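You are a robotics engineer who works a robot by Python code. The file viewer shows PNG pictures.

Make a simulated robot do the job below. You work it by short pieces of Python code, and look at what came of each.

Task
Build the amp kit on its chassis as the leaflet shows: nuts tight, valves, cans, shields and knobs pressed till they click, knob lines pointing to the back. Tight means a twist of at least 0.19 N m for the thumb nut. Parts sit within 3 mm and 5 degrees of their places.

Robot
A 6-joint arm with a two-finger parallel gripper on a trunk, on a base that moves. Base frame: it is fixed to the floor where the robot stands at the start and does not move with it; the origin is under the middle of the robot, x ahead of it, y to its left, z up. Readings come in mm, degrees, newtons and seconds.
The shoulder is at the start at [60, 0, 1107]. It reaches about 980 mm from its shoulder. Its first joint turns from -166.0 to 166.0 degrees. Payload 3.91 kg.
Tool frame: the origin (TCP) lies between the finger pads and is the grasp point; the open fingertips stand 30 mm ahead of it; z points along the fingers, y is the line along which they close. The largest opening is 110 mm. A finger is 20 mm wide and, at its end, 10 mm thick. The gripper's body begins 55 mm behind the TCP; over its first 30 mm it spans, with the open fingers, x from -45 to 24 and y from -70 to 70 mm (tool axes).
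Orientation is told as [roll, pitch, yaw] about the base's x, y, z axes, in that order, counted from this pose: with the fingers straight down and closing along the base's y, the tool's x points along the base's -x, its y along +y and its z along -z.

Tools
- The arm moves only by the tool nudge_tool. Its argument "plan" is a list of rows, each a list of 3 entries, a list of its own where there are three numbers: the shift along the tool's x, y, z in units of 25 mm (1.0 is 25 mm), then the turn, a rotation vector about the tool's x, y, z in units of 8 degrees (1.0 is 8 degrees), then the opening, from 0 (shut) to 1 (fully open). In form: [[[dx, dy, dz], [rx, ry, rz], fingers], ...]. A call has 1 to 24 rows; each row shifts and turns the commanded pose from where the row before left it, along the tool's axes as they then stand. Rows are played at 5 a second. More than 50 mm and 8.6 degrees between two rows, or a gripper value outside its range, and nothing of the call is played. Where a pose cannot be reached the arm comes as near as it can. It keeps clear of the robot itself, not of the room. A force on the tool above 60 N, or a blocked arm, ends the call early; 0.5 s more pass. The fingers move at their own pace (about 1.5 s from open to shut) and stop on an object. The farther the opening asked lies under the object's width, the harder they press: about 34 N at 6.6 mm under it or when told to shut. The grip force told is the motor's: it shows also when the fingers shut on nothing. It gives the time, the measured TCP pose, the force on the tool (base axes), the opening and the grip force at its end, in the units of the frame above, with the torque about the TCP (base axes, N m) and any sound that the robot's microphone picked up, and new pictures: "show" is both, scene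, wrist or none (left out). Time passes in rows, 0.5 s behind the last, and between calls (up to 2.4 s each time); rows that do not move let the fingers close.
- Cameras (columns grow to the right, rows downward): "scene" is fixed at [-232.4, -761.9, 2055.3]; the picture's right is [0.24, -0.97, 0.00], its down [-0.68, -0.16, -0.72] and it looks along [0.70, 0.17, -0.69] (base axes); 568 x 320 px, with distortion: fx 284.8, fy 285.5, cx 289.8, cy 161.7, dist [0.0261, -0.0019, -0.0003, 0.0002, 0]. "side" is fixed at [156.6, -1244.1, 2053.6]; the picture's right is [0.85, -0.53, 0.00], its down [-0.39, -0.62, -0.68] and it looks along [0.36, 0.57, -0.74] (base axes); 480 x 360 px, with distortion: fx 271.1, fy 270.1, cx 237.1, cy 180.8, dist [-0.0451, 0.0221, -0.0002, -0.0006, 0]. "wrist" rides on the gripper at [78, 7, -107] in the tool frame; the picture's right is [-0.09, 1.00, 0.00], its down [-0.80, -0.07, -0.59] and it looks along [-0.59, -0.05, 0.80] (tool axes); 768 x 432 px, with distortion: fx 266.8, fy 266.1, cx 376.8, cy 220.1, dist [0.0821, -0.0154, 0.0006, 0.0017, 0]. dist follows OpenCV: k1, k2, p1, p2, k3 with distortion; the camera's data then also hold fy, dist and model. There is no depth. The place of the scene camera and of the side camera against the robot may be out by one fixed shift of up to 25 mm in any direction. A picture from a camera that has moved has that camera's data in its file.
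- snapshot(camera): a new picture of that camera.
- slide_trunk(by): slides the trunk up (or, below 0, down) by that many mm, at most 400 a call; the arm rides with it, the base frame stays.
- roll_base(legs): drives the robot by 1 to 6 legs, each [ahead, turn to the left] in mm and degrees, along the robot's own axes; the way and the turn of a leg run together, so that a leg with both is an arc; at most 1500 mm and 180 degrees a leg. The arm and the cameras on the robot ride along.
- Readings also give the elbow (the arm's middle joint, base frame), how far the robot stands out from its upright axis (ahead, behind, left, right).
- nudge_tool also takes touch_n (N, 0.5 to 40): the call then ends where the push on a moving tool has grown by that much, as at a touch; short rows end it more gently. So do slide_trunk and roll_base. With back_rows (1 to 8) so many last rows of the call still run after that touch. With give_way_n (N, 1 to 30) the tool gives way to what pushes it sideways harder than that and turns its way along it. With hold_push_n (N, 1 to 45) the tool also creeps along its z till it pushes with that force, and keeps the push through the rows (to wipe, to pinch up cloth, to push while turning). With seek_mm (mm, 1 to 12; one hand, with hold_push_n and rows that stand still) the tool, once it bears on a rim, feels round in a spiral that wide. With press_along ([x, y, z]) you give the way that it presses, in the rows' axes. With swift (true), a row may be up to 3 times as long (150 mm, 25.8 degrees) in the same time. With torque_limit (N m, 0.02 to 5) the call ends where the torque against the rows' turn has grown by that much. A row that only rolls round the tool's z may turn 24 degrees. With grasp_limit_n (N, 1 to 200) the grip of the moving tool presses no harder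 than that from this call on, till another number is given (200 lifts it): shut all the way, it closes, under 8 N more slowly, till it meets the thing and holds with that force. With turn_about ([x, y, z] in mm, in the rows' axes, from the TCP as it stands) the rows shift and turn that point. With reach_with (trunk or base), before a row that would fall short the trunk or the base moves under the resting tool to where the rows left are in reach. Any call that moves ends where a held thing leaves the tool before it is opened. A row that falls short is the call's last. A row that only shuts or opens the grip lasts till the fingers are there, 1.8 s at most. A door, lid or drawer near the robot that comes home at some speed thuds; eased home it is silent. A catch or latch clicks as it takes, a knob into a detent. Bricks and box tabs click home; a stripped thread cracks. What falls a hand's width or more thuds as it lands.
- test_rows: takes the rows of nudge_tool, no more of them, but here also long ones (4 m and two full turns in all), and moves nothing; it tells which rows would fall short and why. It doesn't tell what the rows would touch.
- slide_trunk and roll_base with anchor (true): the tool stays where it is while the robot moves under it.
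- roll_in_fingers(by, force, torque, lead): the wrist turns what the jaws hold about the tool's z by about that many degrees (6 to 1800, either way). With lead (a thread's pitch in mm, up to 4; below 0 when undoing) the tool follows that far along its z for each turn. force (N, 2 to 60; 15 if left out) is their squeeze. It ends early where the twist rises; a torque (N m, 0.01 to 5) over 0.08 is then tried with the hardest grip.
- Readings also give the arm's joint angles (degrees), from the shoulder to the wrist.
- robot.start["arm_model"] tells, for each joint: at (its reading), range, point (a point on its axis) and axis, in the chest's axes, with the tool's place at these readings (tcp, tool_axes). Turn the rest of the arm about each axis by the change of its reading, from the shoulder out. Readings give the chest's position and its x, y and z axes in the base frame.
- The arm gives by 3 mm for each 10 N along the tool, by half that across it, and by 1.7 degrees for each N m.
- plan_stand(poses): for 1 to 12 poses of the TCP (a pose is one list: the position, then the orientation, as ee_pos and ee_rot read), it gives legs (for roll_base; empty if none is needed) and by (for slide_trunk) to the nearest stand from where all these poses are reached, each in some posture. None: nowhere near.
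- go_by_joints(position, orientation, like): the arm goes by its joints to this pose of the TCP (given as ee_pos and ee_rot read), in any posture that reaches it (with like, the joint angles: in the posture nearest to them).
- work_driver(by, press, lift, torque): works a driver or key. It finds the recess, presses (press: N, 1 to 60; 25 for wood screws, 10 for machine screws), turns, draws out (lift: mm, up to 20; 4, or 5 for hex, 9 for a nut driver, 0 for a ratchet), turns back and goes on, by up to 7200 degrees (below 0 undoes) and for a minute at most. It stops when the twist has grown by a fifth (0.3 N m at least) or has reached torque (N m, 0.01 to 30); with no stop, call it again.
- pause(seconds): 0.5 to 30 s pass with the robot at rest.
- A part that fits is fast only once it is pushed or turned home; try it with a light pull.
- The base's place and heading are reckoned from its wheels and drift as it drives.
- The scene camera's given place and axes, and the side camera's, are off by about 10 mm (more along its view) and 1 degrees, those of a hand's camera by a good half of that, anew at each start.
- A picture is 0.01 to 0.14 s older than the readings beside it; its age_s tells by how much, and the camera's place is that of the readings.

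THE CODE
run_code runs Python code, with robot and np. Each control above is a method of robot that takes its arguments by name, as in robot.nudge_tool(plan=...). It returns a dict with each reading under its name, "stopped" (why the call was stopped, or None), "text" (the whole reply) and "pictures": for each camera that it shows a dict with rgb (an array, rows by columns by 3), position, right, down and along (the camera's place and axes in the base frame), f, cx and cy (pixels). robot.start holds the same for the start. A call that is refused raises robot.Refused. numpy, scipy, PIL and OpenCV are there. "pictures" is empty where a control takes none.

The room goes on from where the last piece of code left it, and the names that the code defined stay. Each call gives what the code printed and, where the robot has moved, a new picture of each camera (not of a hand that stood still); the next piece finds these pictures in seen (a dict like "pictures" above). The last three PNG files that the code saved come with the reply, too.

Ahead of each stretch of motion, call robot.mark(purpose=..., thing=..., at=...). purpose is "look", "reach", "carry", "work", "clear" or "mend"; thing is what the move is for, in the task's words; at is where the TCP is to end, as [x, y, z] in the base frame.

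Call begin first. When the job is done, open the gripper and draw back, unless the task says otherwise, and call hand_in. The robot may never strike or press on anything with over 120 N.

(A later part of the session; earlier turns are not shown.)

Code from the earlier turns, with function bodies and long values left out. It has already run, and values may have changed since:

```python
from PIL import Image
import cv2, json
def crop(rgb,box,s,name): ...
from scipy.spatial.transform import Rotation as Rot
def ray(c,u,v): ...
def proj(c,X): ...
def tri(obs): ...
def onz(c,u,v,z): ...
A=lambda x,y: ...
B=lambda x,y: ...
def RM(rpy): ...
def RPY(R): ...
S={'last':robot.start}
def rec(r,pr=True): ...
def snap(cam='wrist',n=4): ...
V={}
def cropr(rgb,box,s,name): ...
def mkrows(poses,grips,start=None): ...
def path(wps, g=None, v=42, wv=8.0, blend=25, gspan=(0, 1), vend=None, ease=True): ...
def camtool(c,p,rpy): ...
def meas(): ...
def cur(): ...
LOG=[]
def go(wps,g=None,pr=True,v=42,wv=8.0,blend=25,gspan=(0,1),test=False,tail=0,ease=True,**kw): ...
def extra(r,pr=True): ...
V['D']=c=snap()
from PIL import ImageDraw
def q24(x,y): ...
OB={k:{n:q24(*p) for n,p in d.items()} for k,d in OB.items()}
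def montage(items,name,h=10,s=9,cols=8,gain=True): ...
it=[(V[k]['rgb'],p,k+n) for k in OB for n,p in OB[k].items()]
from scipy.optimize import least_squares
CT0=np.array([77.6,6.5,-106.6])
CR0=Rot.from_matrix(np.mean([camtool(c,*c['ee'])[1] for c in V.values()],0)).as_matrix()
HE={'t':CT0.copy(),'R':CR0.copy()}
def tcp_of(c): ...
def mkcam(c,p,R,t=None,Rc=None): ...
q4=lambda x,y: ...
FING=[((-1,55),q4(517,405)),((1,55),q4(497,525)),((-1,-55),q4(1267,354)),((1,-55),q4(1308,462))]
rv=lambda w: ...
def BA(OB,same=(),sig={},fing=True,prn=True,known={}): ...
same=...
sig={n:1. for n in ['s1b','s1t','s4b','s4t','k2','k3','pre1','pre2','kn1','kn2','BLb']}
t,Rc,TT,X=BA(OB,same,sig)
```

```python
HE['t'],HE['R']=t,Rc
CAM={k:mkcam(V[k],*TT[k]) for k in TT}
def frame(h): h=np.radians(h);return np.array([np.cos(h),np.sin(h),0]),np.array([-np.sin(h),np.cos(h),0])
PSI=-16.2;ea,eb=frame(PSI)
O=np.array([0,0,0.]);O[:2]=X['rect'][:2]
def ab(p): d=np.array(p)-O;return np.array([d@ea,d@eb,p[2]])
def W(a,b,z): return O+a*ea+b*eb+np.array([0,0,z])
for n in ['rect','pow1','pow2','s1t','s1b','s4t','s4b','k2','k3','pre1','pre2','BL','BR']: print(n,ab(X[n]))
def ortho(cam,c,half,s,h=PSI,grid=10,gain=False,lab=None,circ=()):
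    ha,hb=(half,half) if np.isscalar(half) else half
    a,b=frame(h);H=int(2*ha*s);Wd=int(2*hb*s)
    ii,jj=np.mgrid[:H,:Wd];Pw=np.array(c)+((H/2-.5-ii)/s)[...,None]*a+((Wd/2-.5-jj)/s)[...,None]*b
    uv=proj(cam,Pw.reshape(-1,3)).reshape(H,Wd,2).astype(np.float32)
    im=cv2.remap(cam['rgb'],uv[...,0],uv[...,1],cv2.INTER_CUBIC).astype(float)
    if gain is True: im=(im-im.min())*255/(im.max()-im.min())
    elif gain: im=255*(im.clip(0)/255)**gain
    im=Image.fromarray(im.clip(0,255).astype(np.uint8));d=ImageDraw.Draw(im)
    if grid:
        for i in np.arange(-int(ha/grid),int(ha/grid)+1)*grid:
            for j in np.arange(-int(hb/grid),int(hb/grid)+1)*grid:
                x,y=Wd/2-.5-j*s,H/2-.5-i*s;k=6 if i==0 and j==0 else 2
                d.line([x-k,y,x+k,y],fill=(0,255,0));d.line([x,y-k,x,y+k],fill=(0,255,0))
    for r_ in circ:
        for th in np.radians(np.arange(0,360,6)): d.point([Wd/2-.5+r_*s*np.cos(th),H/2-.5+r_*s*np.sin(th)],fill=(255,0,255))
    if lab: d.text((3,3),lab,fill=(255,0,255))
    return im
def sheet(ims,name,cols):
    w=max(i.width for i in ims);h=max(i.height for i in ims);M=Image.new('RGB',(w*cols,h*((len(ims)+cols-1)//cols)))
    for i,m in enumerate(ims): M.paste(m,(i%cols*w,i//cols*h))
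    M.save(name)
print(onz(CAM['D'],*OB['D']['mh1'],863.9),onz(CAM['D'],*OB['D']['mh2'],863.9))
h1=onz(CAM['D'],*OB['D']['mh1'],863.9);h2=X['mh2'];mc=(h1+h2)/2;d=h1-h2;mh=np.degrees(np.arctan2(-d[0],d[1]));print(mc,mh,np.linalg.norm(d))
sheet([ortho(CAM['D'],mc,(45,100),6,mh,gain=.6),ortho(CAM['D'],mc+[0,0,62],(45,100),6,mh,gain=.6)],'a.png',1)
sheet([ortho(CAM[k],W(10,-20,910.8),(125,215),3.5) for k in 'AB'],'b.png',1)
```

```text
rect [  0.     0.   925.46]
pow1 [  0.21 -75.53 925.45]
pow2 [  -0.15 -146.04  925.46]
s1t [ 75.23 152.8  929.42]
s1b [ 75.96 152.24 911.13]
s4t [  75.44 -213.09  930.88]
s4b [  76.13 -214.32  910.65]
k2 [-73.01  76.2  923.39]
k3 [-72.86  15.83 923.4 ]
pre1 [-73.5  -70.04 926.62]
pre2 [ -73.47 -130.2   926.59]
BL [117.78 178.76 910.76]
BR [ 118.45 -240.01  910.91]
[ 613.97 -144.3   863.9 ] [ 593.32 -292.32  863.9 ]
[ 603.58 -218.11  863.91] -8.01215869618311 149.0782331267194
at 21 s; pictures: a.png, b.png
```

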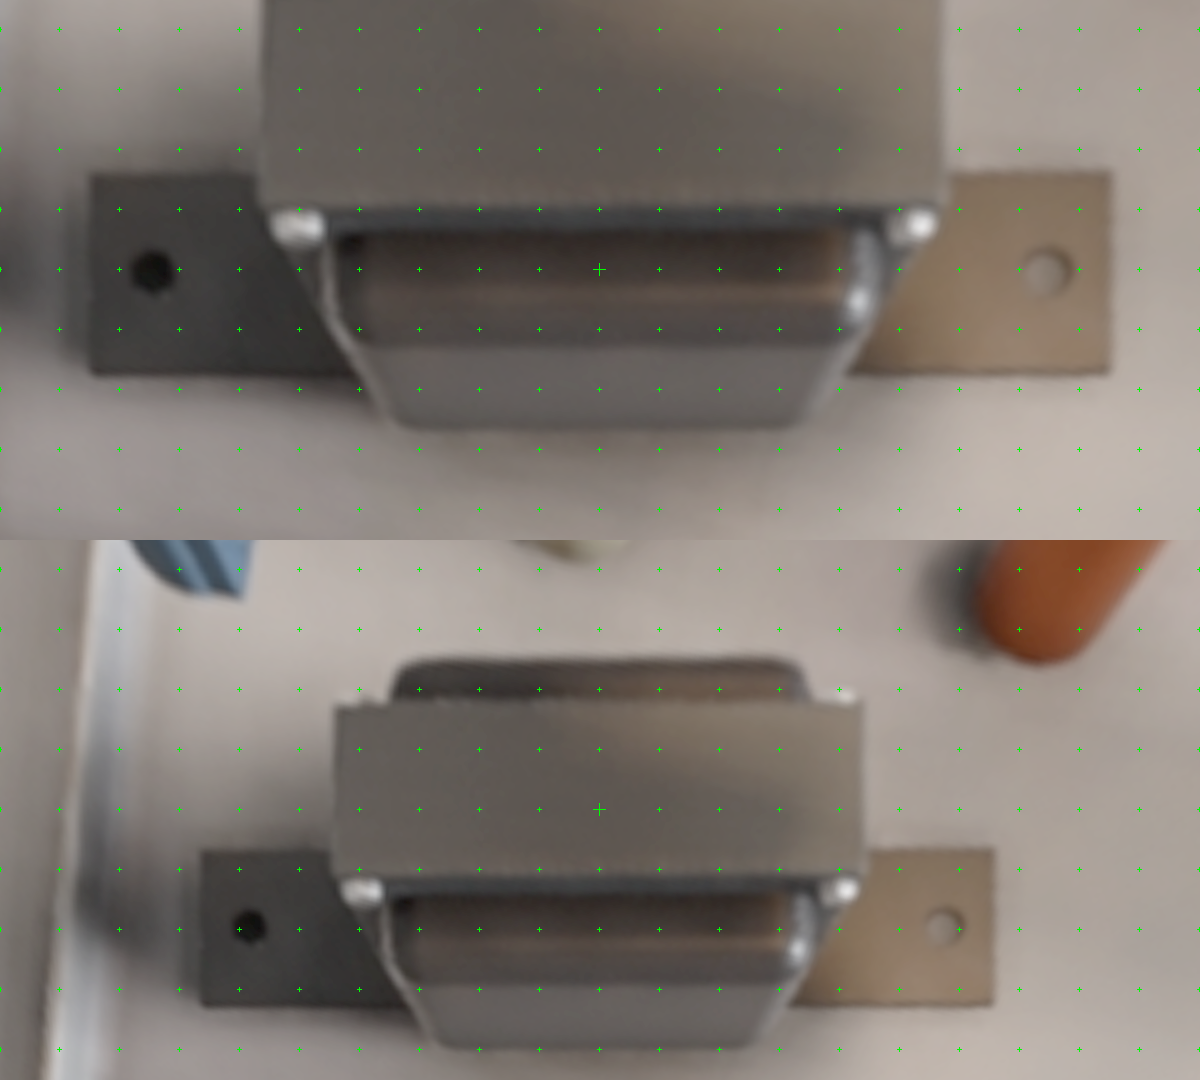

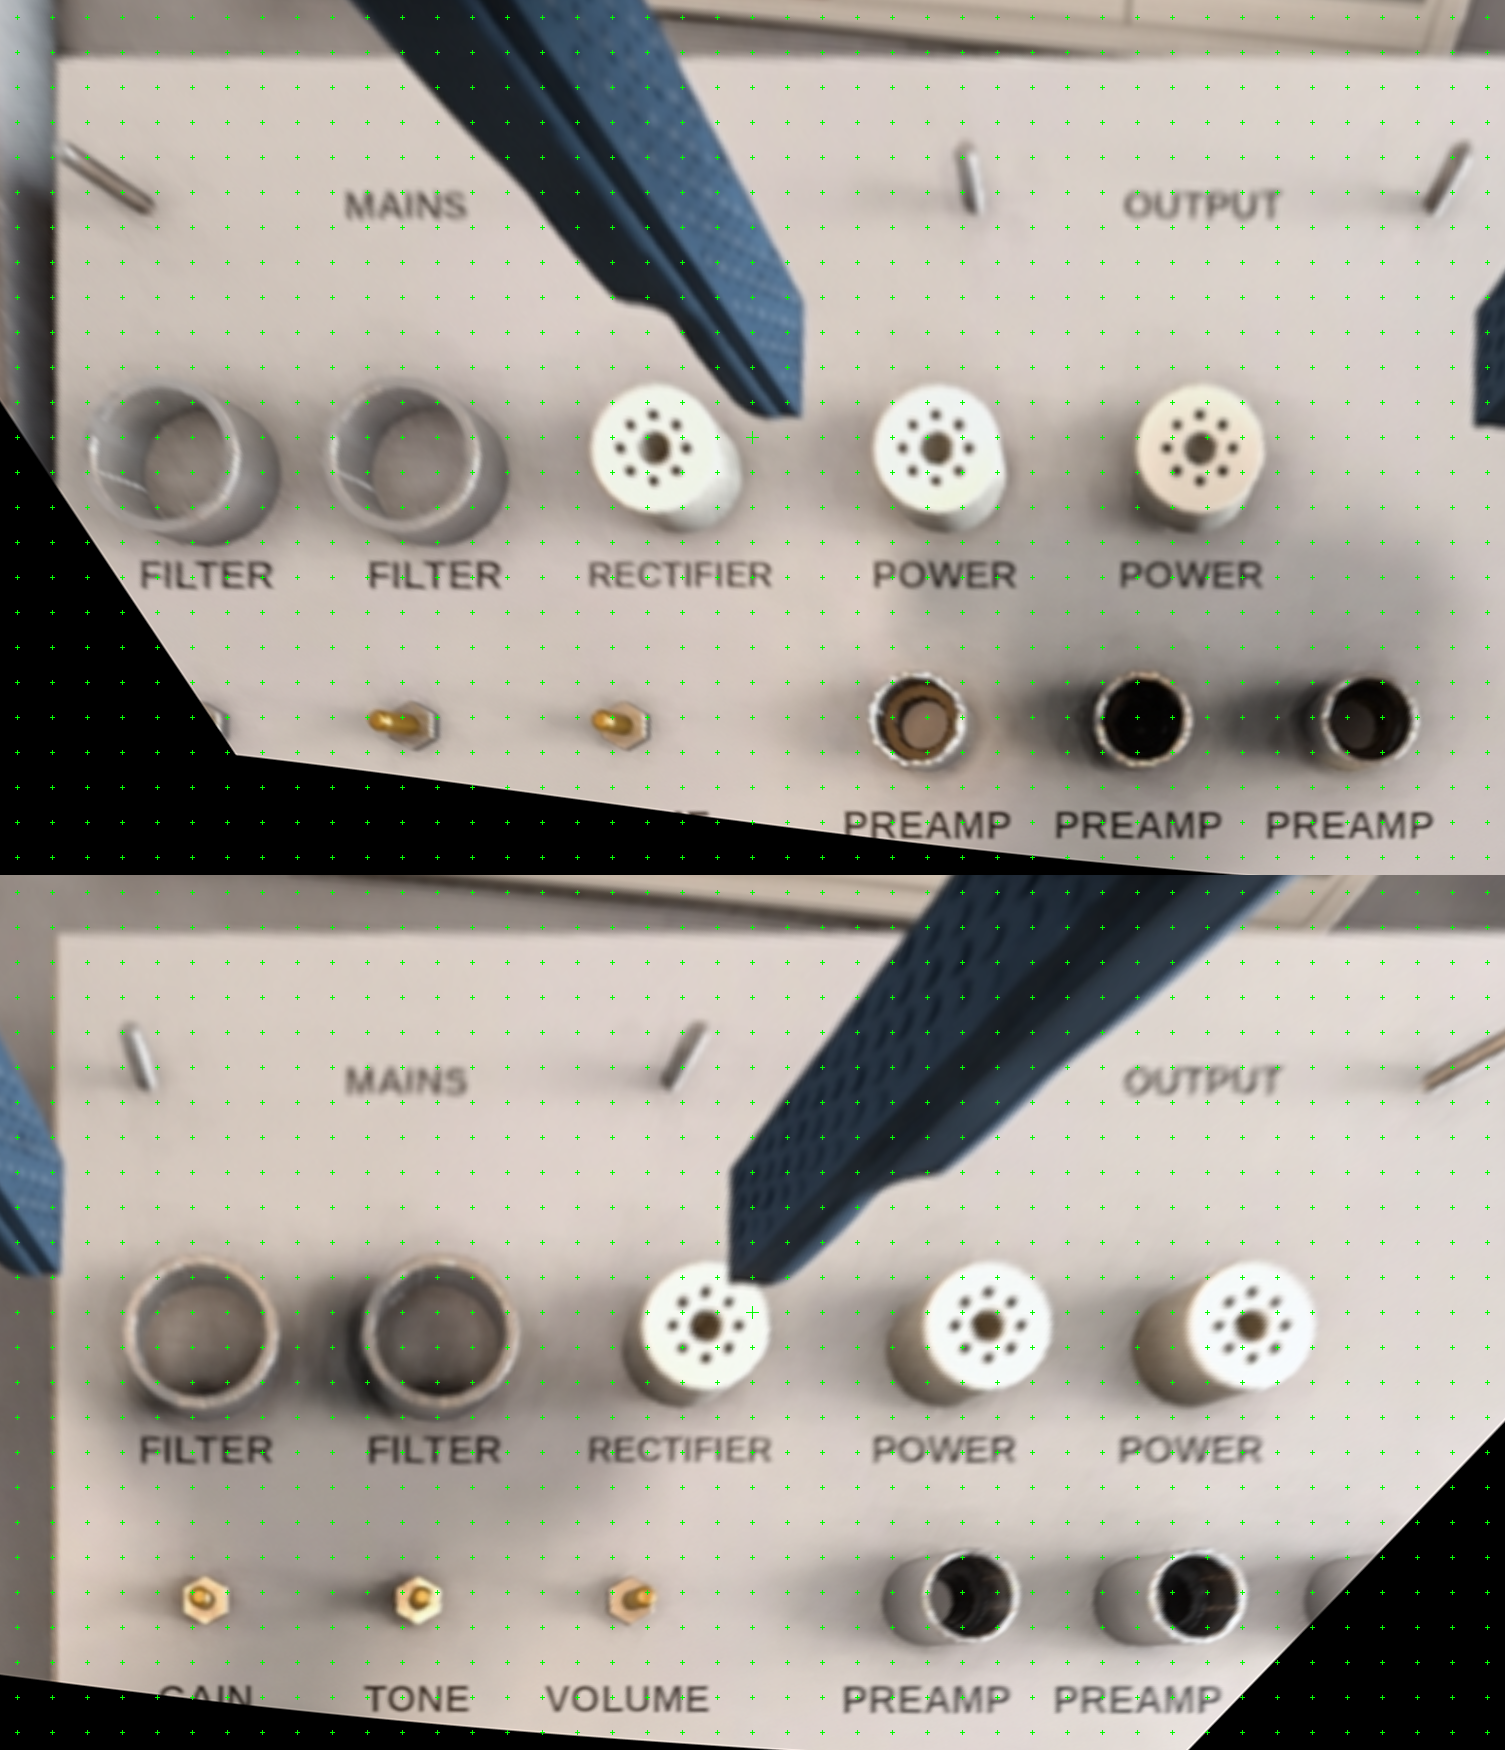

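```python
def look(name,n=3):
    c=snap(n=n);V[name]=c;p,R=tcp_of(c);c['C']=S['C'];CAM[name]=mkcam(c,p,R);CAM[name]['tcp']=(p,R);return CAM[name]
def grip(g,n=1,**kw):
    r=rec(robot.nudge_tool(plan=[[[0,0,0],[0,0,0],g]]*n,**kw));S['g']=g;extra(r);return r
pm=np.array([603.2,-218.3,915])
robot.mark(purpose='reach',thing='mains transformer',at=pm.tolist())
r=go([(pm+[0,0,75],[0,0,-8]),(pm,None)],v=35)
c=look('m0')
r=grip(0)
c=look('m1')
cropr(V['m0']['rgb'],(100,0,668,300),2.5,'a.png');cropr(V['m1']['rgb'],(100,0,668,300),2.5,'b.png')
```

```text
t 22.4 pos [ 602.2 -218.9  914.1] rot [-0.1  0.  -8.3] F [-0.1, 0.2, 0.0] T [-0.01, 0.04, -0.04] grip 110.0 0.1 stopped None
   M-C [-1.  -0.6 -0.9] [-0.1   0.01 -0.3 ]
   >> ["joints allow a turn about the tool's z of: [140.0, -190.0]"]
t 23.7 pos [ 602.5 -218.9  913.9] rot [ 0.  -0.1 -8.3] F [0.9, -0.1, 1.2] T [-0.35, 0.14, -0.03] grip 84.8 32.8 stopped None
   >> ['mean force: [0.49, 1.72, 0.74]', "joints allow a turn about the tool's z of: [140.0, -190.0]"]
at 24 s; pictures: scene, wrist, side, a.png, b.png
```

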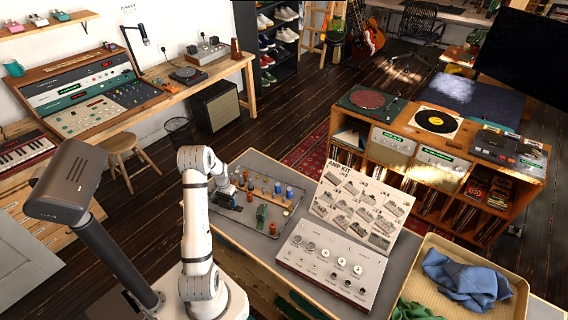

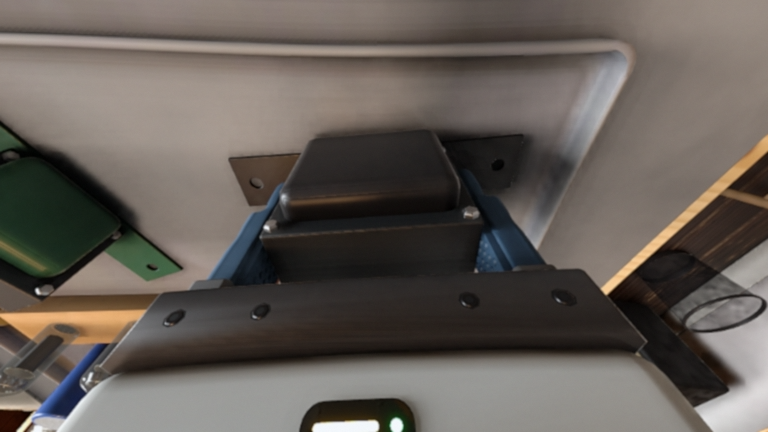

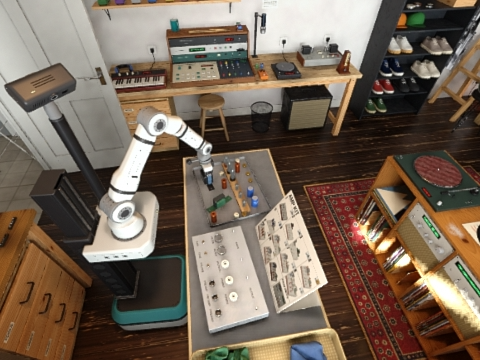

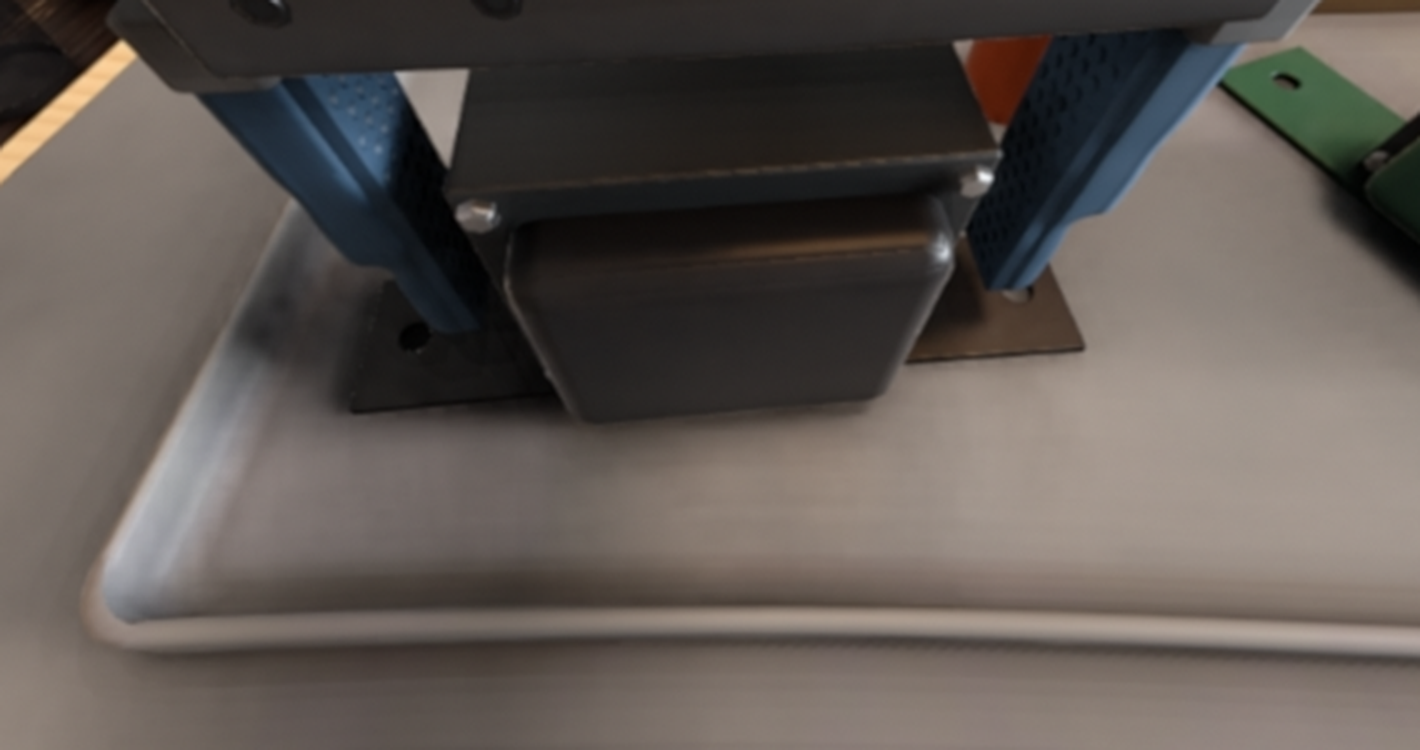

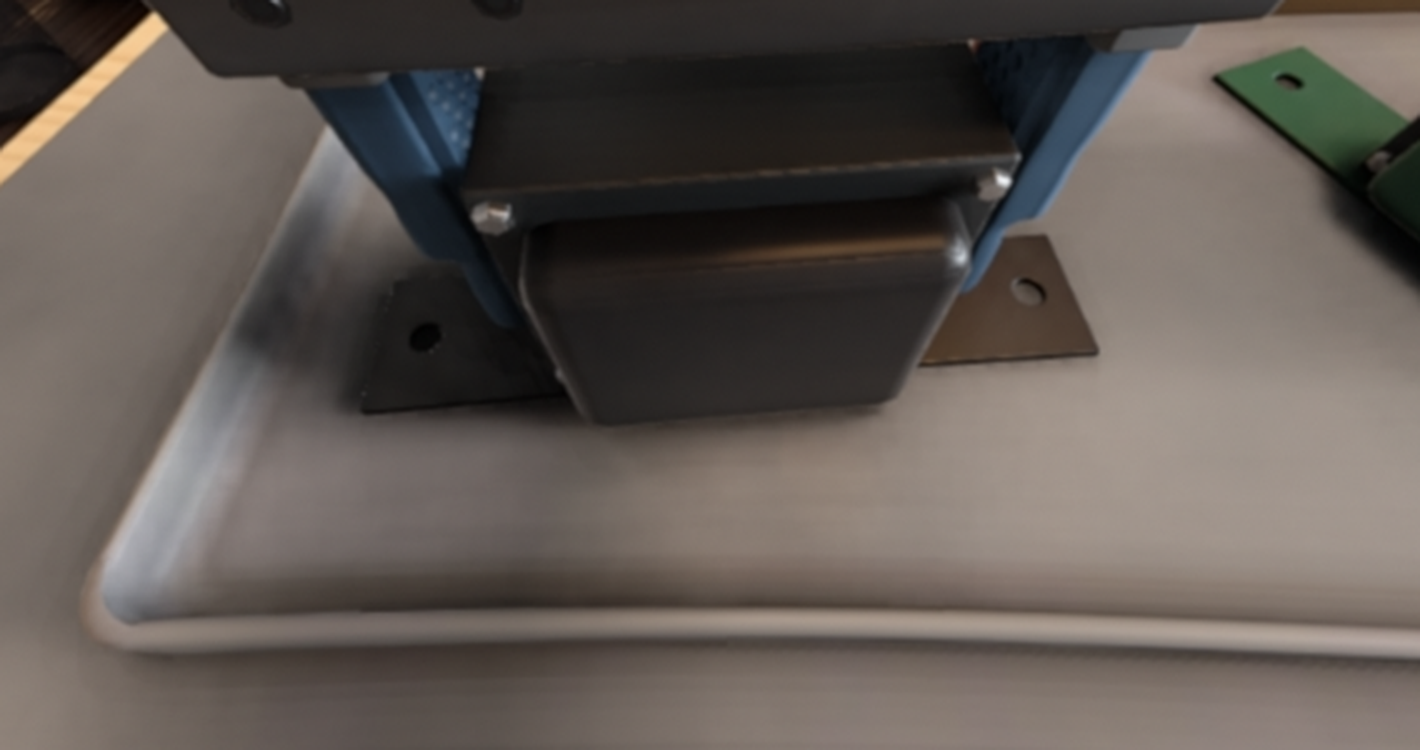

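```python
q25=lambda x,y:(668-x/2.5-.5,300-y/2.5-.5)
def totool(k,X): p,R=CAM[k]['tcp'];return R.T@(X-p)
for k,pp in {'m0':[(414,337),(351,411),(1084,349)],'m1':[(425,337),(362,412),(1098,351),(1029,291),(1046,235)]}.items():
    print(k,CAM[k]['tcp'][0],RPY(CAM[k]['tcp'][1]))
    for p in pp:
        Y=onz(CAM[k],*q25(*p),863.9);print('  ',Y,totool(k,Y))
    print('green hole',onz(CAM[k],*q25(1287,80),863.9),X['gh2'])
sheet([ortho(CAM[k],mc,(30,100),7,mh,gain=.5) for k in ('D','m0','m1')],'a.png',1)
```

```text
m0 [ 601.75 -219.89  914.31] [ 0.04 -0.23 -8.27]
   [ 613.38 -143.01  863.9 ] [-0.25 77.73 50.46]
   [ 598.08 -130.74  863.9 ] [16.66 87.66 50.4 ]
   [ 574.1  -298.94  863.9 ] [ 16.2  -82.23  50.29]
green hole [ 642.67 -406.6   863.9 ] [ 642.8  -405.51  863.87]
m1 [ 602.24 -219.73  913.95] [ 0.04 -0.15 -8.13]
   [ 612.8  -145.45  863.9 ] [ 0.18 75.   50.11]
   [ 597.31 -133.06  863.9 ] [17.27 85.07 50.07]
   [ 573.48 -301.49  863.9 ] [ 17.04 -85.04  49.94]
   [ 591.59 -293.84  863.9 ] [  0.19 -74.91  49.99]
   [ 606.2 -306.5  863.9] [-16.06 -85.37  50.03]
green hole [ 643.17 -405.69  863.9 ] [ 642.8  -405.51  863.87]
at 24 s; pictures: a.png
```

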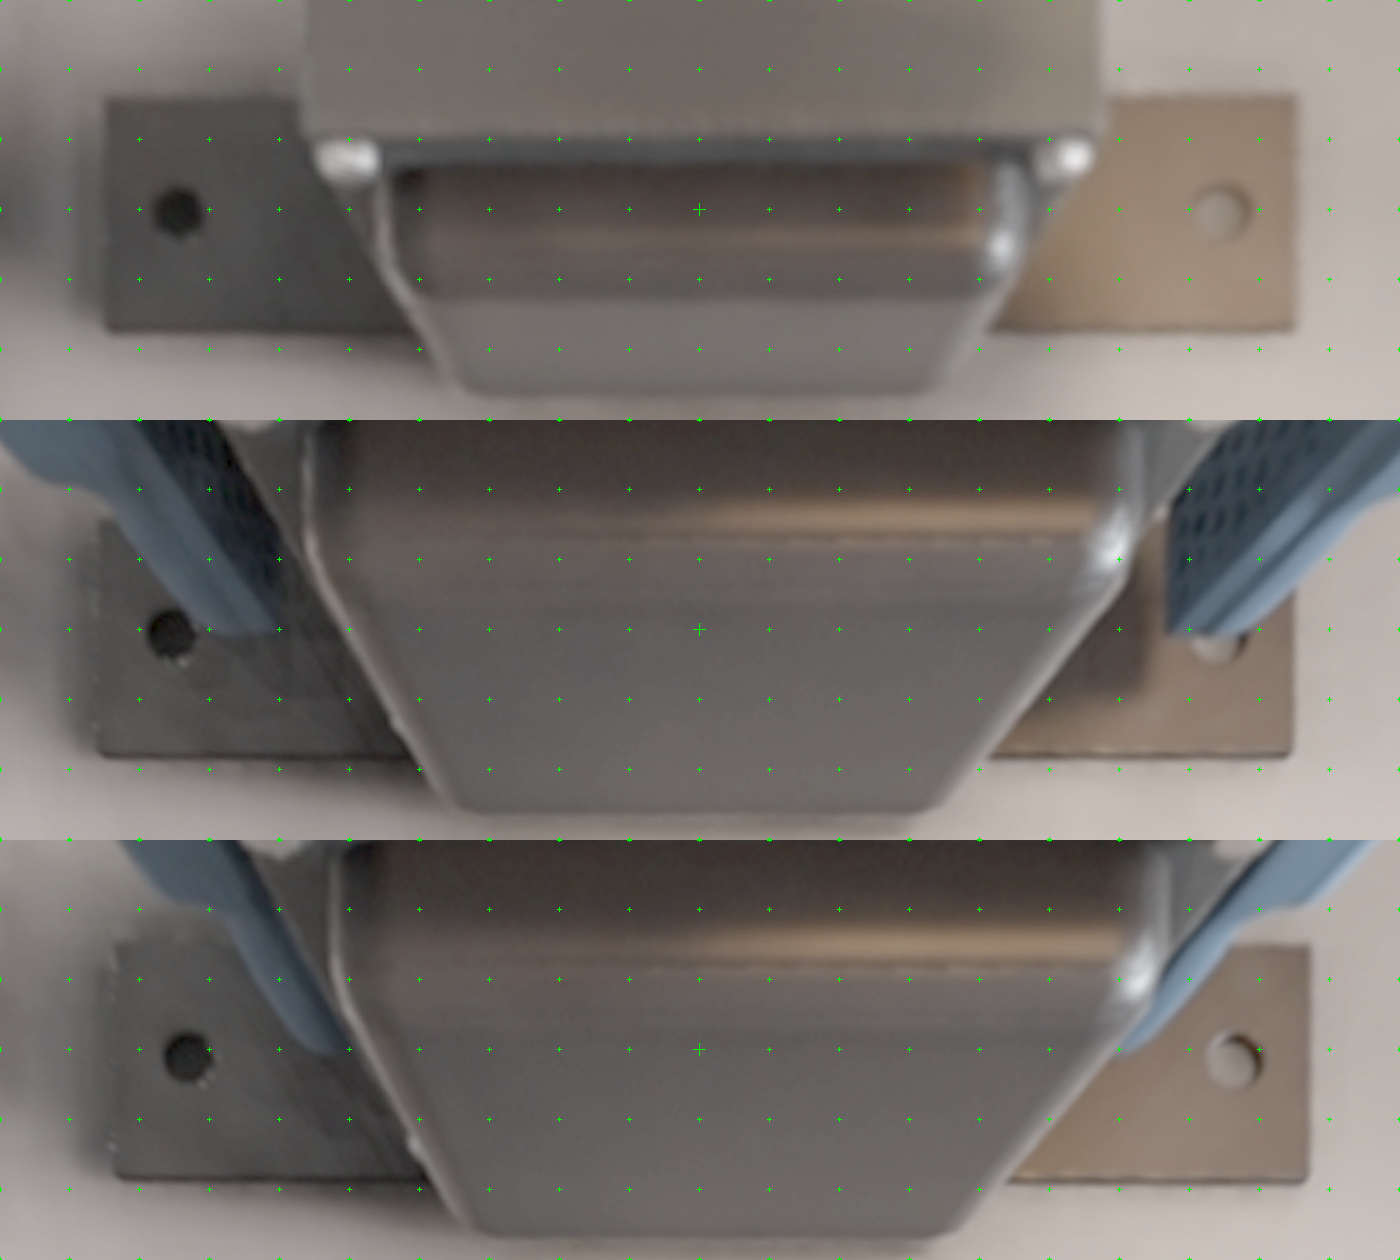

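```python
tm=W(75.6,78,992)
robot.mark(purpose='carry',thing='mains transformer',at=W(75.6,78,963).tolist())
r=go([(pm+[0,0,105],None),(tm+[0,0,28],[0,0,PSI]),(tm,None)],v=38,blend=35)
c=look('m2')
cropr(V['m2']['rgb'],(100,0,668,300),2.5,'a.png')
sheet([ortho(c,W(75.6,78,z),(30,105),7,gain=.6) for z in (910.8,930.5,c['tcp'][0][2]-50)],'b.png',1)
print(ab(c['tcp'][0]),RPY(c['tcp'][1]))
```

```text
t 28.4 pos [ 514.5 -699.9  991.6] rot [  0.2   0.2 -16.1] F [0.0, 0.1, -18.2] T [0.01, -0.02, 0.0] grip 84.7 34.0 stopped None
   M-C [-2.3  1.1 -0.4] [0.25 0.14 0.1 ]
   >> ["joints allow a turn about the tool's z of: [190.0, -140.0]"]
[ 72.86  77.86 991.51] [  0.11  -0.03 -16.06]
at 28 s; pictures: scene, wrist, side, a.png, b.png
```

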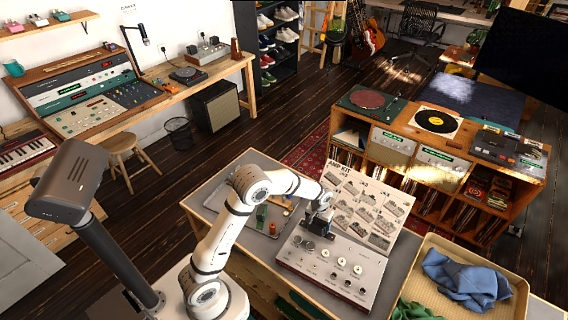

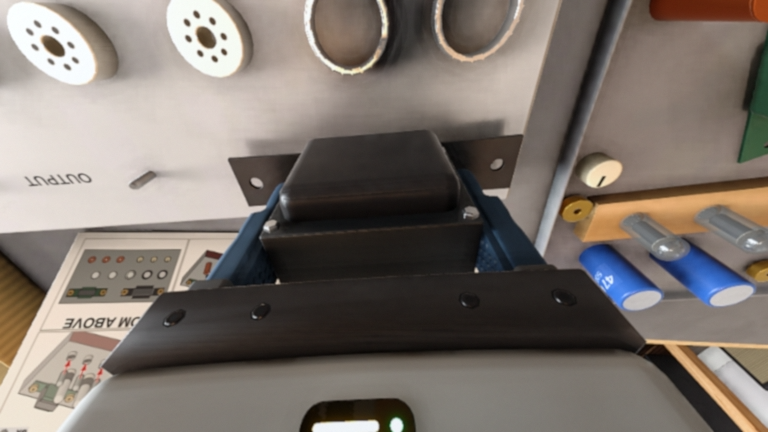

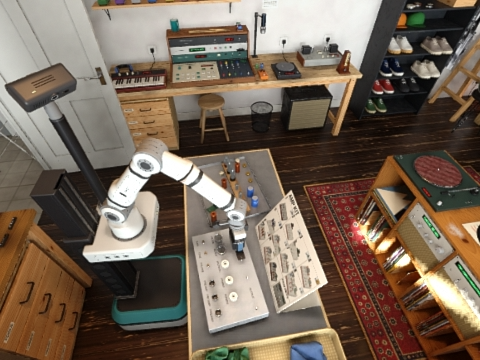

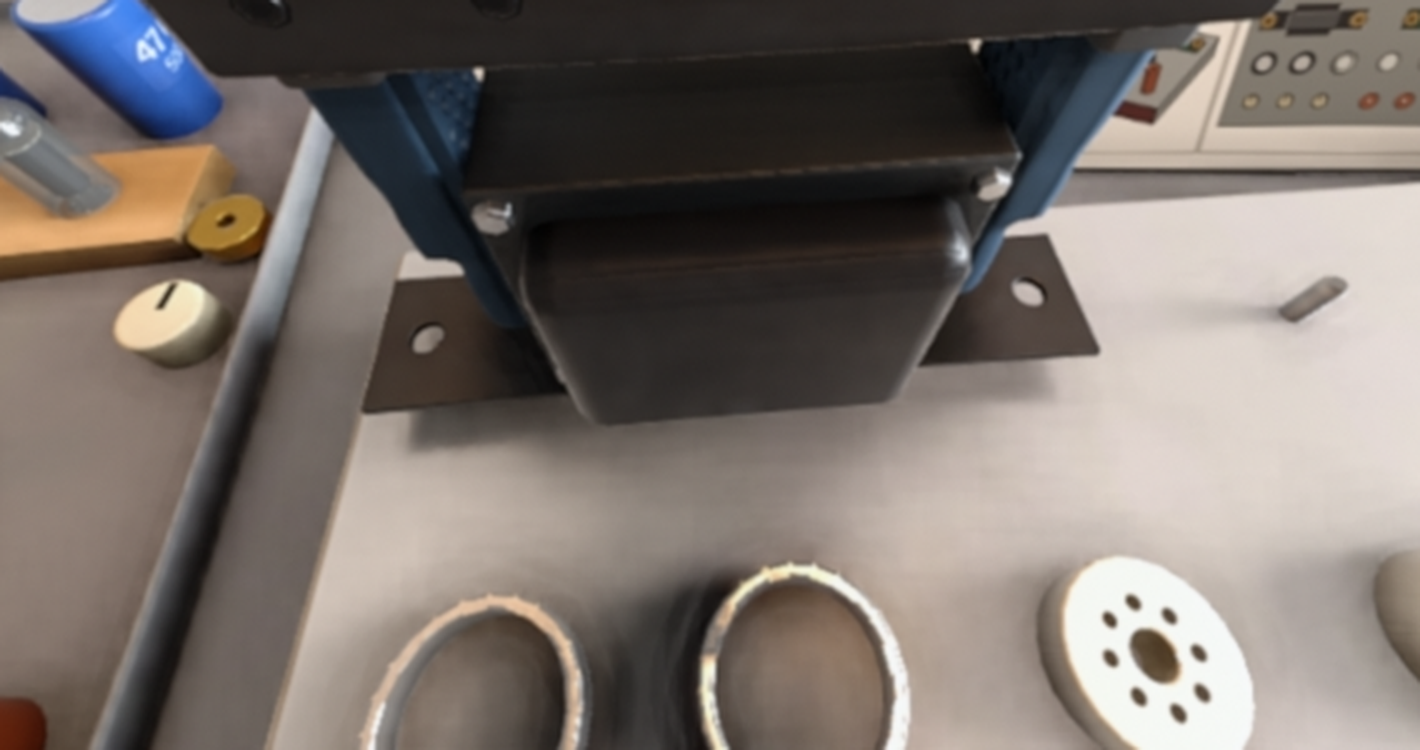

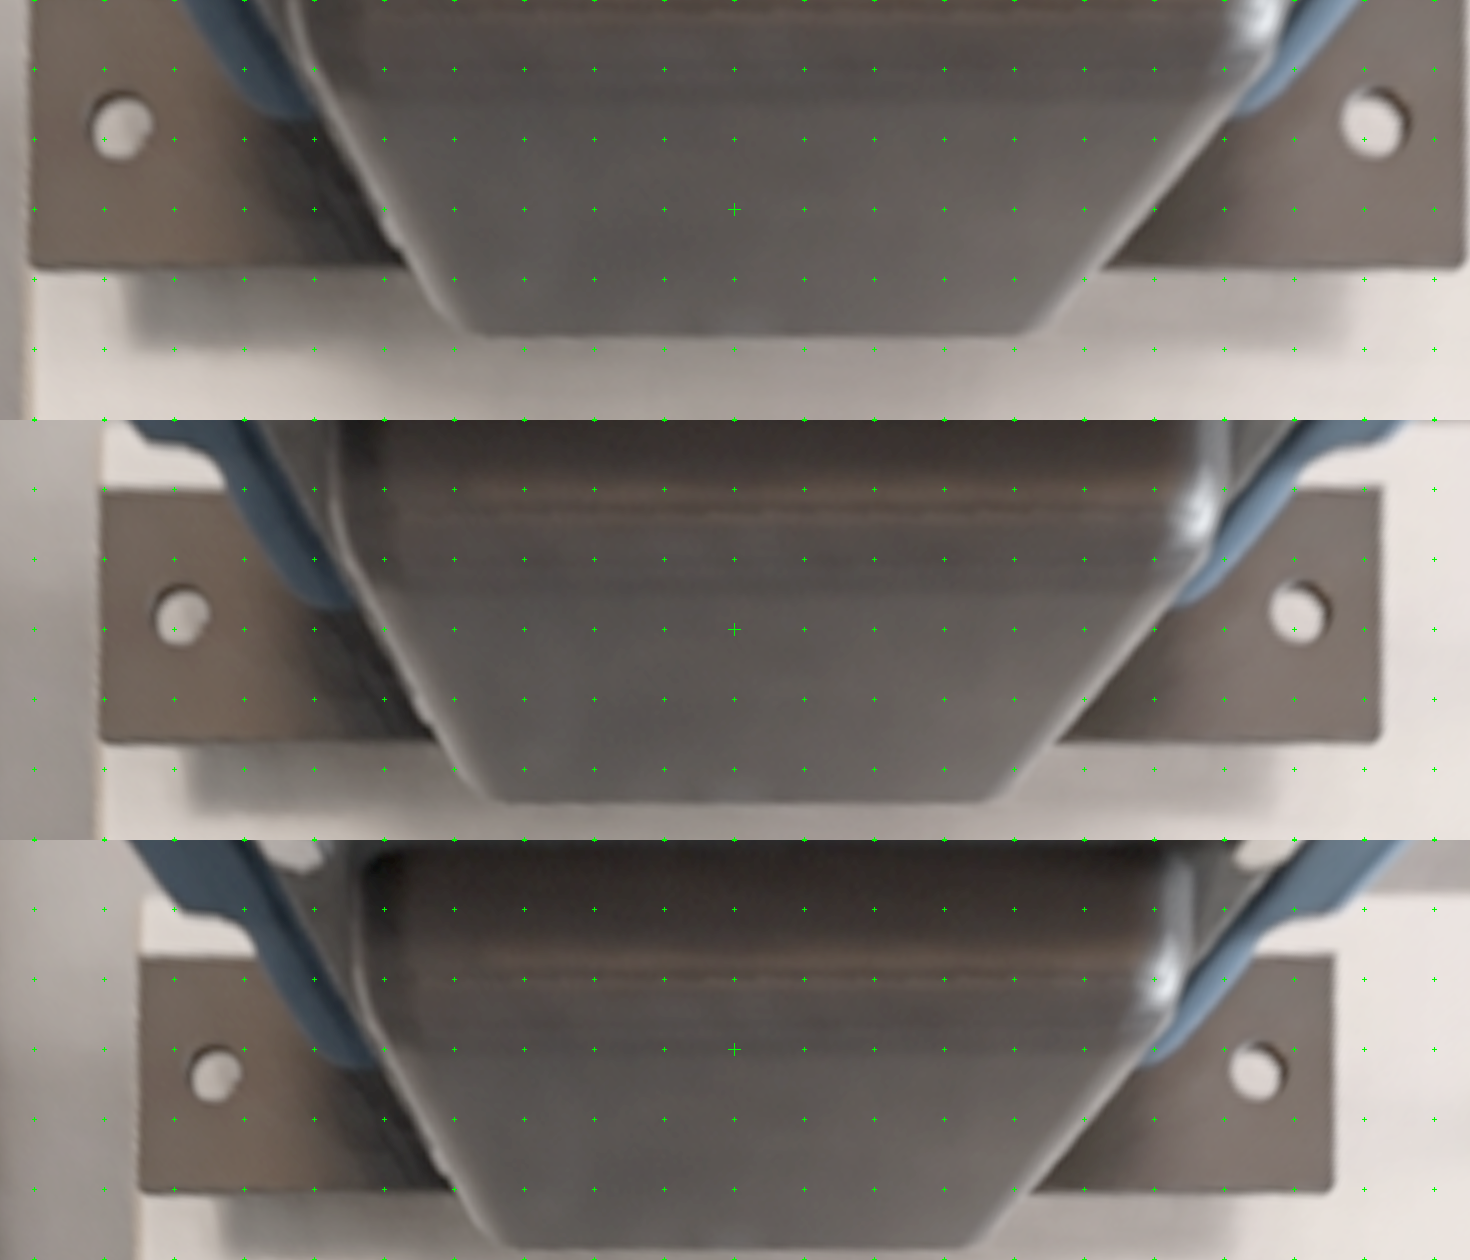

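```python
def opatch(cam,c,half,s=3,h=None):
    ha,hb=half;a,b=frame(PSI if h is None else h);H=int(round(2*ha*s));Wd=int(round(2*hb*s))
    ii,jj=np.mgrid[:H,:Wd];Pw=np.array(c)+((H/2-.5-ii)/s)[...,None]*a+((Wd/2-.5-jj)/s)[...,None]*b
    uv=proj(cam,Pw.reshape(-1,3)).reshape(H,Wd,2).astype(np.float32)
    if 'gray' not in cam: cam['gray']=cv2.cvtColor(cam['rgb'],cv2.COLOR_RGB2GRAY).astype(np.float32)
    ok=(uv[...,0]>1)&(uv[...,0]<766)&(uv[...,1]>1)&(uv[...,1]<430)&(((Pw-cam['position'])@cam['along'])>10)
    im=cv2.remap(cam['gray'],uv[...,0],uv[...,1],cv2.INTER_CUBIC,borderMode=cv2.BORDER_REPLICATE)
    im=cv2.GaussianBlur(im,(0,0),1.0)-cv2.GaussianBlur(im,(0,0),9)
    return im,ok
LM={}
def addlm(n,c,half,ref): LM[n]=dict(X=np.array(c,float),half=half,T=opatch(CAM[ref],c,half)[0],ref=ref)
def match(cam,n,rng=4,s=3):
    L=LM[n];ha,hb=L['half'];im,ok=opatch(cam,L['X'],(ha+rng,hb+rng))
    k=rng*s
    if ok[k:-k,k:-k].mean()<.97: return None
    m=cv2.matchTemplate(im,L['T'],cv2.TM_CCOEFF_NORMED);i,j=np.unravel_index(m.argmax(),m.shape)
    if i in(0,m.shape[0]-1) or j in(0,m.shape[1]-1): return None
    f=lambda a,b,c:(a-c)/(2*(a-2*b+c))
    di=i+f(m[i-1,j],m[i,j],m[i+1,j])-k;dj=j+f(m[i,j-1],m[i,j],m[i,j+1])-k
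    return proj(cam,L['X']-di/s*ea-dj/s*eb)[0],float(m[i,j]),(-di/s,-dj/s)
ZC=910.8
addlm('rect',X['rect'],(12,12),'A');addlm('pow1',X['pow1'],(12,12),'A');addlm('pow2',X['pow2'],(12,12),'A')
def word(n,a,b,hb,ref):
    addlm(n+'L',W(a,b+hb/2,ZC),(6.5,hb/2+1),ref);addlm(n+'R',W(a,b-hb/2,ZC),(6.5,hb/2+1),ref)
word('MAINS',76,79,18,'B');word('OUTPUT',76,-149,23,'A');word('FIL1',-29,136,20,'B');word('FIL2',-29,71,20,'B');word('RECT',-29,1,27,'B')
word('POW1',-29,-75,21,'A');word('POW2',-29,-145,21,'A')
word('PRE1',-101,-70,24,'A');word('PRE2',-101,-130,24,'A');word('PRE3',-101,-190,24,'A');word('TONE',-100.5,76,16,'B');word('VOL',-100.5,16,24,'B')
def matches(k,thr=.75,names=None):
    out={}
    for n in (names or LM):
        m=match(CAM[k],n)
        if m and m[1]>thr: out[n]=m
    return out
for k in ['A','B','C','m2']:
    print(k,{n:(round(m[1],2),np.round(m[2],1).tolist()) for n,m in matches(k,.6).items()})
OB['m2']={n:q25(*p) for n,p in dict(BL=(405,252),s3b=(1289,315),s3t=(1338,284),n4=(226,220),kn1=(162,312)).items()}
montage([(V['m2']['rgb'],p,n) for n,p in OB['m2'].items()],'a.png')
```

```text
A {'rect': (0.99, [0.0, 0.0]), 'pow1': (0.99, [0.0, 0.0]), 'pow2': (0.99, [0.0, 0.0]), 'MAINSL': (0.96, [0.2, 0.1]), 'MAINSR': (0.93, [0.2, 0.1]), 'OUTPUTL': (0.98, [0.1, 0.0]), 'OUTPUTR': (0.99, [0.1, -0.0]), 'FIL1L': (0.95, [-0.0, -0.1]), 'FIL1R': (0.96, [-0.1, -0.1]), 'FIL2L': (0.95, [-0.1, -0.1]), 'FIL2R': (0.96, [-0.0, -0.1]), 'RECTL': (0.97, [-0.0, -0.1]), 'RECTR': (0.95, [0.0, -0.1]), 'POW1L': (0.99, [0.0, 0.0]), 'POW1R': (0.99, [-0.0, -0.0]), 'POW2L': (0.99, [-0.0, 0.0]), 'POW2R': (0.99, [-0.0, -0.0]), 'PRE2L': (0.99, [0.0, 0.0]), 'PRE2R': (0.99, [0.0, -0.0]), 'PRE3L': (0.99, [0.0, 0.0]), 'PRE3R': (0.99, [0.0, -0.0])}
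B {'rect': (0.92, [-0.1, -0.2]), 'pow1': (0.96, [-0.0, -0.3]), 'pow2': (0.95, [-0.1, -0.2]), 'MAINSL': (0.99, [-0.0, 0.0]), 'MAINSR': (0.99, [0.0, -0.0]), 'OUTPUTL': (0.93, [-0.2, 0.0]), 'OUTPUTR': (0.95, [-0.1, -0.1]), 'FIL1L': (0.97, [-0.0, 0.0]), 'FIL1R': (0.99, [-0.0, -0.0]), 'FIL2L': (0.98, [-0.0, 0.0]), 'FIL2R': (0.99, [-0.0, -0.0]), 'RECTL': (0.99, [-0.0, 0.0]), 'RECTR': (0.99, [-0.0, -0.0]), 'POW1L': (0.95, [-0.0, 0.2]), 'POW1R': (0.97, [0.1, 0.1]), 'POW2L': (0.97, [0.0, 0.1]), 'POW2R': (0.96, [0.0, 0.1]), 'PRE1L': (0.89, [0.1, 0.3]), 'PRE1R': (0.97, [0.1, 0.3]), 'PRE2L': (0.96, [0.1, 0.3]), 'PRE2R': (0.96, [0.1, 0.2]), 'TONER': (0.99, [0.0, -0.0]), 'VOLL': (1.0, [-0.0, 0.0]), 'VOLR': (0.99, [0.0, 0.0])}
C {'MAINSL': (0.96, [-0.7, -1.6]), 'MAINSR': (0.93, [-0.7, -1.7])}
m2 {'rect': (0.95, [-0.7, -0.6]), 'pow1': (0.95, [-0.7, -0.8]), 'OUTPUTL': (0.9, [-0.6, -0.9]), 'OUTPUTR': (0.91, [-0.6, -1.1])}
at 28 s; pictures: a.png
```

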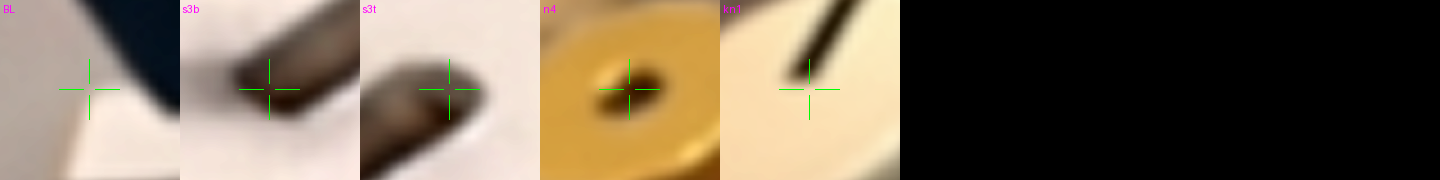

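```python
for k in ['A','B','C','m2']:
    for n,m in matches(k,.85).items(): OB[k][n]=tuple(m[0])
OB['m0']={n:q25(*p) for n,p in dict(mh1=(414,337),mc4=(351,411),mc2=(1084,349),gh2=(1287,80),gc3=(1302,46)).items()}
for n in LM: sig[n]=.2
for n in ['s3b','s3t']: sig[n]=1.
txt=[n for n in LM if n[-1] in 'LR']
same=[(['rect','pow1','pow2'],.05),(txt,.08),(['MAINSL','BL','BR'],.3),(['s1b','s3b','s4b','BL','BR'],.8),(['gh1','gh2','gc1','gc2','gc3','mh1','mh2','mc1','mc2','mc4'],.4),(['sh1','sh2'],.2),(['kn1','kn2'],.3),(['k2','k3'],.3),(['pre1','pre2'],.3)]
t,Rc,TT,X=BA(OB,same,sig)
for n in X: print(n,X[n],ab(X[n]))
```

```text
cost 22.783826113922416 dt [-0.89  1.54  4.62] [0.52 0.38 0.7 ] dr [-0.14 -0.01 -0.39] [0.08 0.11 0.09] w -0.6581419215622843
A [ 0.17  0.19 -0.23  0.04 -0.04 -0.01]
B [-0.91 -0.06  0.13 -0.01  0.05 -0.03]
C [ 0.91 -0.28 -0.07  0.03 -0.18  0.02]
D [-0.45  0.55  0.52 -0.16  0.06  0.02]
m2 [ 0.12  0.11 -0.12  0.02  0.05  0.01]
m0 [ 0.11 -0.52 -0.17  0.05  0.04  0.02]
A {'s3t': [0.1, -0.9], 'k2': [0.1, 0.7]}
B {'s1b': [-1.2, 0.7], 'k2': [-0.1, -0.8], 'k3': [0.0, -0.8]}
C {'BLb': [-0.5, -1.3]}
D {'BLb': [0.5, 1.5]}
m2 {}
m0 {}
fing {0: [0.1, -0.0], 1: [-0.3, 0.1], 2: [0.1, 0.3], 3: [0.3, -0.4]}
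rect [ 421.66 -754.83  926.14] [ -0.74  -0.24 926.14]
pow1 [ 400.93 -827.2   926.14] [ -0.46 -75.52 926.14]
pow2 [ 380.98 -894.52  926.14] [  -0.84 -145.73  926.14]
s4t [ 434.87 -979.76  931.09] [  74.69 -212.55  931.09]
s4b [ 435.27 -981.4   910.6 ] [  75.53 -214.02  910.6 ]
s3t [ 471.86 -856.14  929.42] [ 75.72 -83.52 929.42]
s3b [ 471.55 -855.43  910.75] [ 75.23 -82.93 910.75]
s1b [ 537.98 -629.32  910.91] [ 75.94 152.74 910.91]
s1t [ 537.46 -628.67  929.12] [ 75.25 153.22 929.12]
BR [  468.6  -1017.56   910.95] [ 117.63 -239.44  910.95]
k3 [ 356.47 -719.32  923.95] [-73.26  15.67 923.95]
k2 [ 373.13 -661.35  923.94] [-73.43  75.99 923.94]
pre1 [ 331.96 -801.46  927.19] [-73.88 -70.05 927.19]
pre2 [ 315.27 -859.07  927.16] [ -73.83 -130.03  927.16]
n4 [ 652.71 -545.06  874.45] [162.61 265.66 874.45]
kn1 [ 614.32 -530.13  878.83] [121.58 269.29 878.83]
MAINSL [ 519.35 -691.49  911.16] [ 75.39  87.84 911.16]
MAINSR [ 514.31 -708.74  911.17] [ 75.37  69.87 911.17]
OUTPUTL [ 456.35 -907.49  911.16] [  75.15 -137.16  911.16]
OUTPUTR [ 449.95 -929.56  911.17] [  75.17 -160.14  911.17]
FIL1L [ 434.83 -606.51  911.16] [-29.48 145.87 911.16]
FIL1R [ 429.22 -625.75  911.17] [-29.5  125.83 911.17]
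FIL2L [ 416.64 -668.92  911.17] [-29.54  80.86 911.17]
FIL2R [ 411.1  -688.18  911.17] [-29.48  60.82 911.17]
RECTL [ 398.14 -732.78  911.17] [-29.49  14.38 911.17]
RECTR [ 390.63 -758.73  911.17] [-29.45 -12.64 911.17]
POW1L [ 376.19 -808.44  911.16] [-29.45 -64.4  911.16]
POW1R [ 370.35 -828.62  911.17] [-29.43 -85.41 911.17]
POW2L [ 356.7  -875.53  911.17] [ -29.45 -134.27  911.17]
POW2R [ 350.86 -895.67  911.17] [ -29.44 -155.23  911.17]
PRE2L [ 292.32 -839.72  911.16] [-101.27 -117.84  911.16]
PRE2R [ 285.65 -862.75  911.16] [-101.25 -141.81  911.16]
BL [ 585.68 -615.97  910.51] [118.02 178.87 910.51]
sh1 [ 503.27 -492.83  923.2 ] [  4.53 274.13 923.2 ]
gh1 [ 513.22 -423.48  864.15] [ -5.26 343.5  864.15]
gh2 [ 642.11 -405.26  864.28] [113.42 396.96 864.28]
gc1 [ 500.65 -408.53  864.24] [-21.51 354.35 864.24]
gc2 [ 504.81 -441.45  863.53] [ -8.33 323.9  863.53]
gc3 [ 654.33 -420.48  863.93] [129.41 385.75 863.93]
sh2 [ 660.31 -322.21  923.18] [107.73 481.78 923.18]
mh2 [ 592.75 -291.29  864.13] [ 34.22 492.63 864.13]
mc1 [ 607.51 -304.84  863.99] [ 52.18 483.74 863.99]
mc2 [ 574.34 -299.74  863.48] [ 18.9  479.38 863.48]
kn2 [ 693.55 -225.59  878.89] [112.7  583.84 878.89]
BLb [ 585.07 -615.8   862.13] [117.38 178.86 862.13]
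mh1 [ 613.32 -143.46  863.97] [ 12.74 640.33 863.97]
mc4 [ 597.91 -131.2   864.  ] [ -5.49 647.81 864.  ]
at 28 s; pictures: none, as the robot has not moved
```

```python
HE['t'],HE['R']=t,Rc
for k in TT: CAM[k]=mkcam(V[k],*TT[k]);CAM[k]['tcp']=TT[k]
O[:2]=X['rect'][:2];ZC=911.15
def mklms():
    LM.clear()
    for n in ('rect','pow1','pow2'): addlm(n,X[n],(12,12),'A')
    word('MAINS',76,79,18,'B');word('OUTPUT',76,-149,23,'A');word('FIL1',-29,136,20,'B');word('FIL2',-29,71,20,'B');word('RECT',-29,1,27,'B')
    word('POW1',-29,-75,21,'A');word('POW2',-29,-145,21,'A')
    word('PRE1',-100.5,-70,24,'B');word('PRE2',-100.5,-130,24,'A');word('PRE3',-100.5,-190,24,'A');word('TONE',-100,76,16,'B');word('VOL',-100,16,24,'B')
mklms()
ST={'s1':(76.2,153.2),'s2':(76.2,3.4),'s3':(76.2,-83.2),'s4':(76.2,-213.6)}
ims=[]
for z in (ZC,ZC+19):
  for n,k in [('s1','A'),('s1','B'),('s1','C'),('s2','B'),('s2','C'),('s3','A'),('s3','m2'),('s4','A'),('s4','B')]:
    ims.append(ortho(CAM[k],W(*ST[n],z),10,14,grid=5,gain=True,lab=n+k,circ=[2.5]))
sheet(ims,'a.png',6)
print(ab(CAM['m2']['tcp'][0]),RPY(CAM['m2']['tcp'][1]),ab(S['C'][0]))
```

```text
code13:16: RuntimeWarning: invalid value encountered in divide
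  if gain is True: im=(im-im.min())*255/(im.max()-im.min())
code13:18: RuntimeWarning: invalid value encountered in cast
  im=Image.fromarray(im.clip(0,255).astype(np.uint8));d=ImageDraw.Draw(im)
[ 73.69  78.25 991.39] [  0.11   0.03 -16.05] [ 76.34  78.24 992.  ]
at 28 s; pictures: a.png
```

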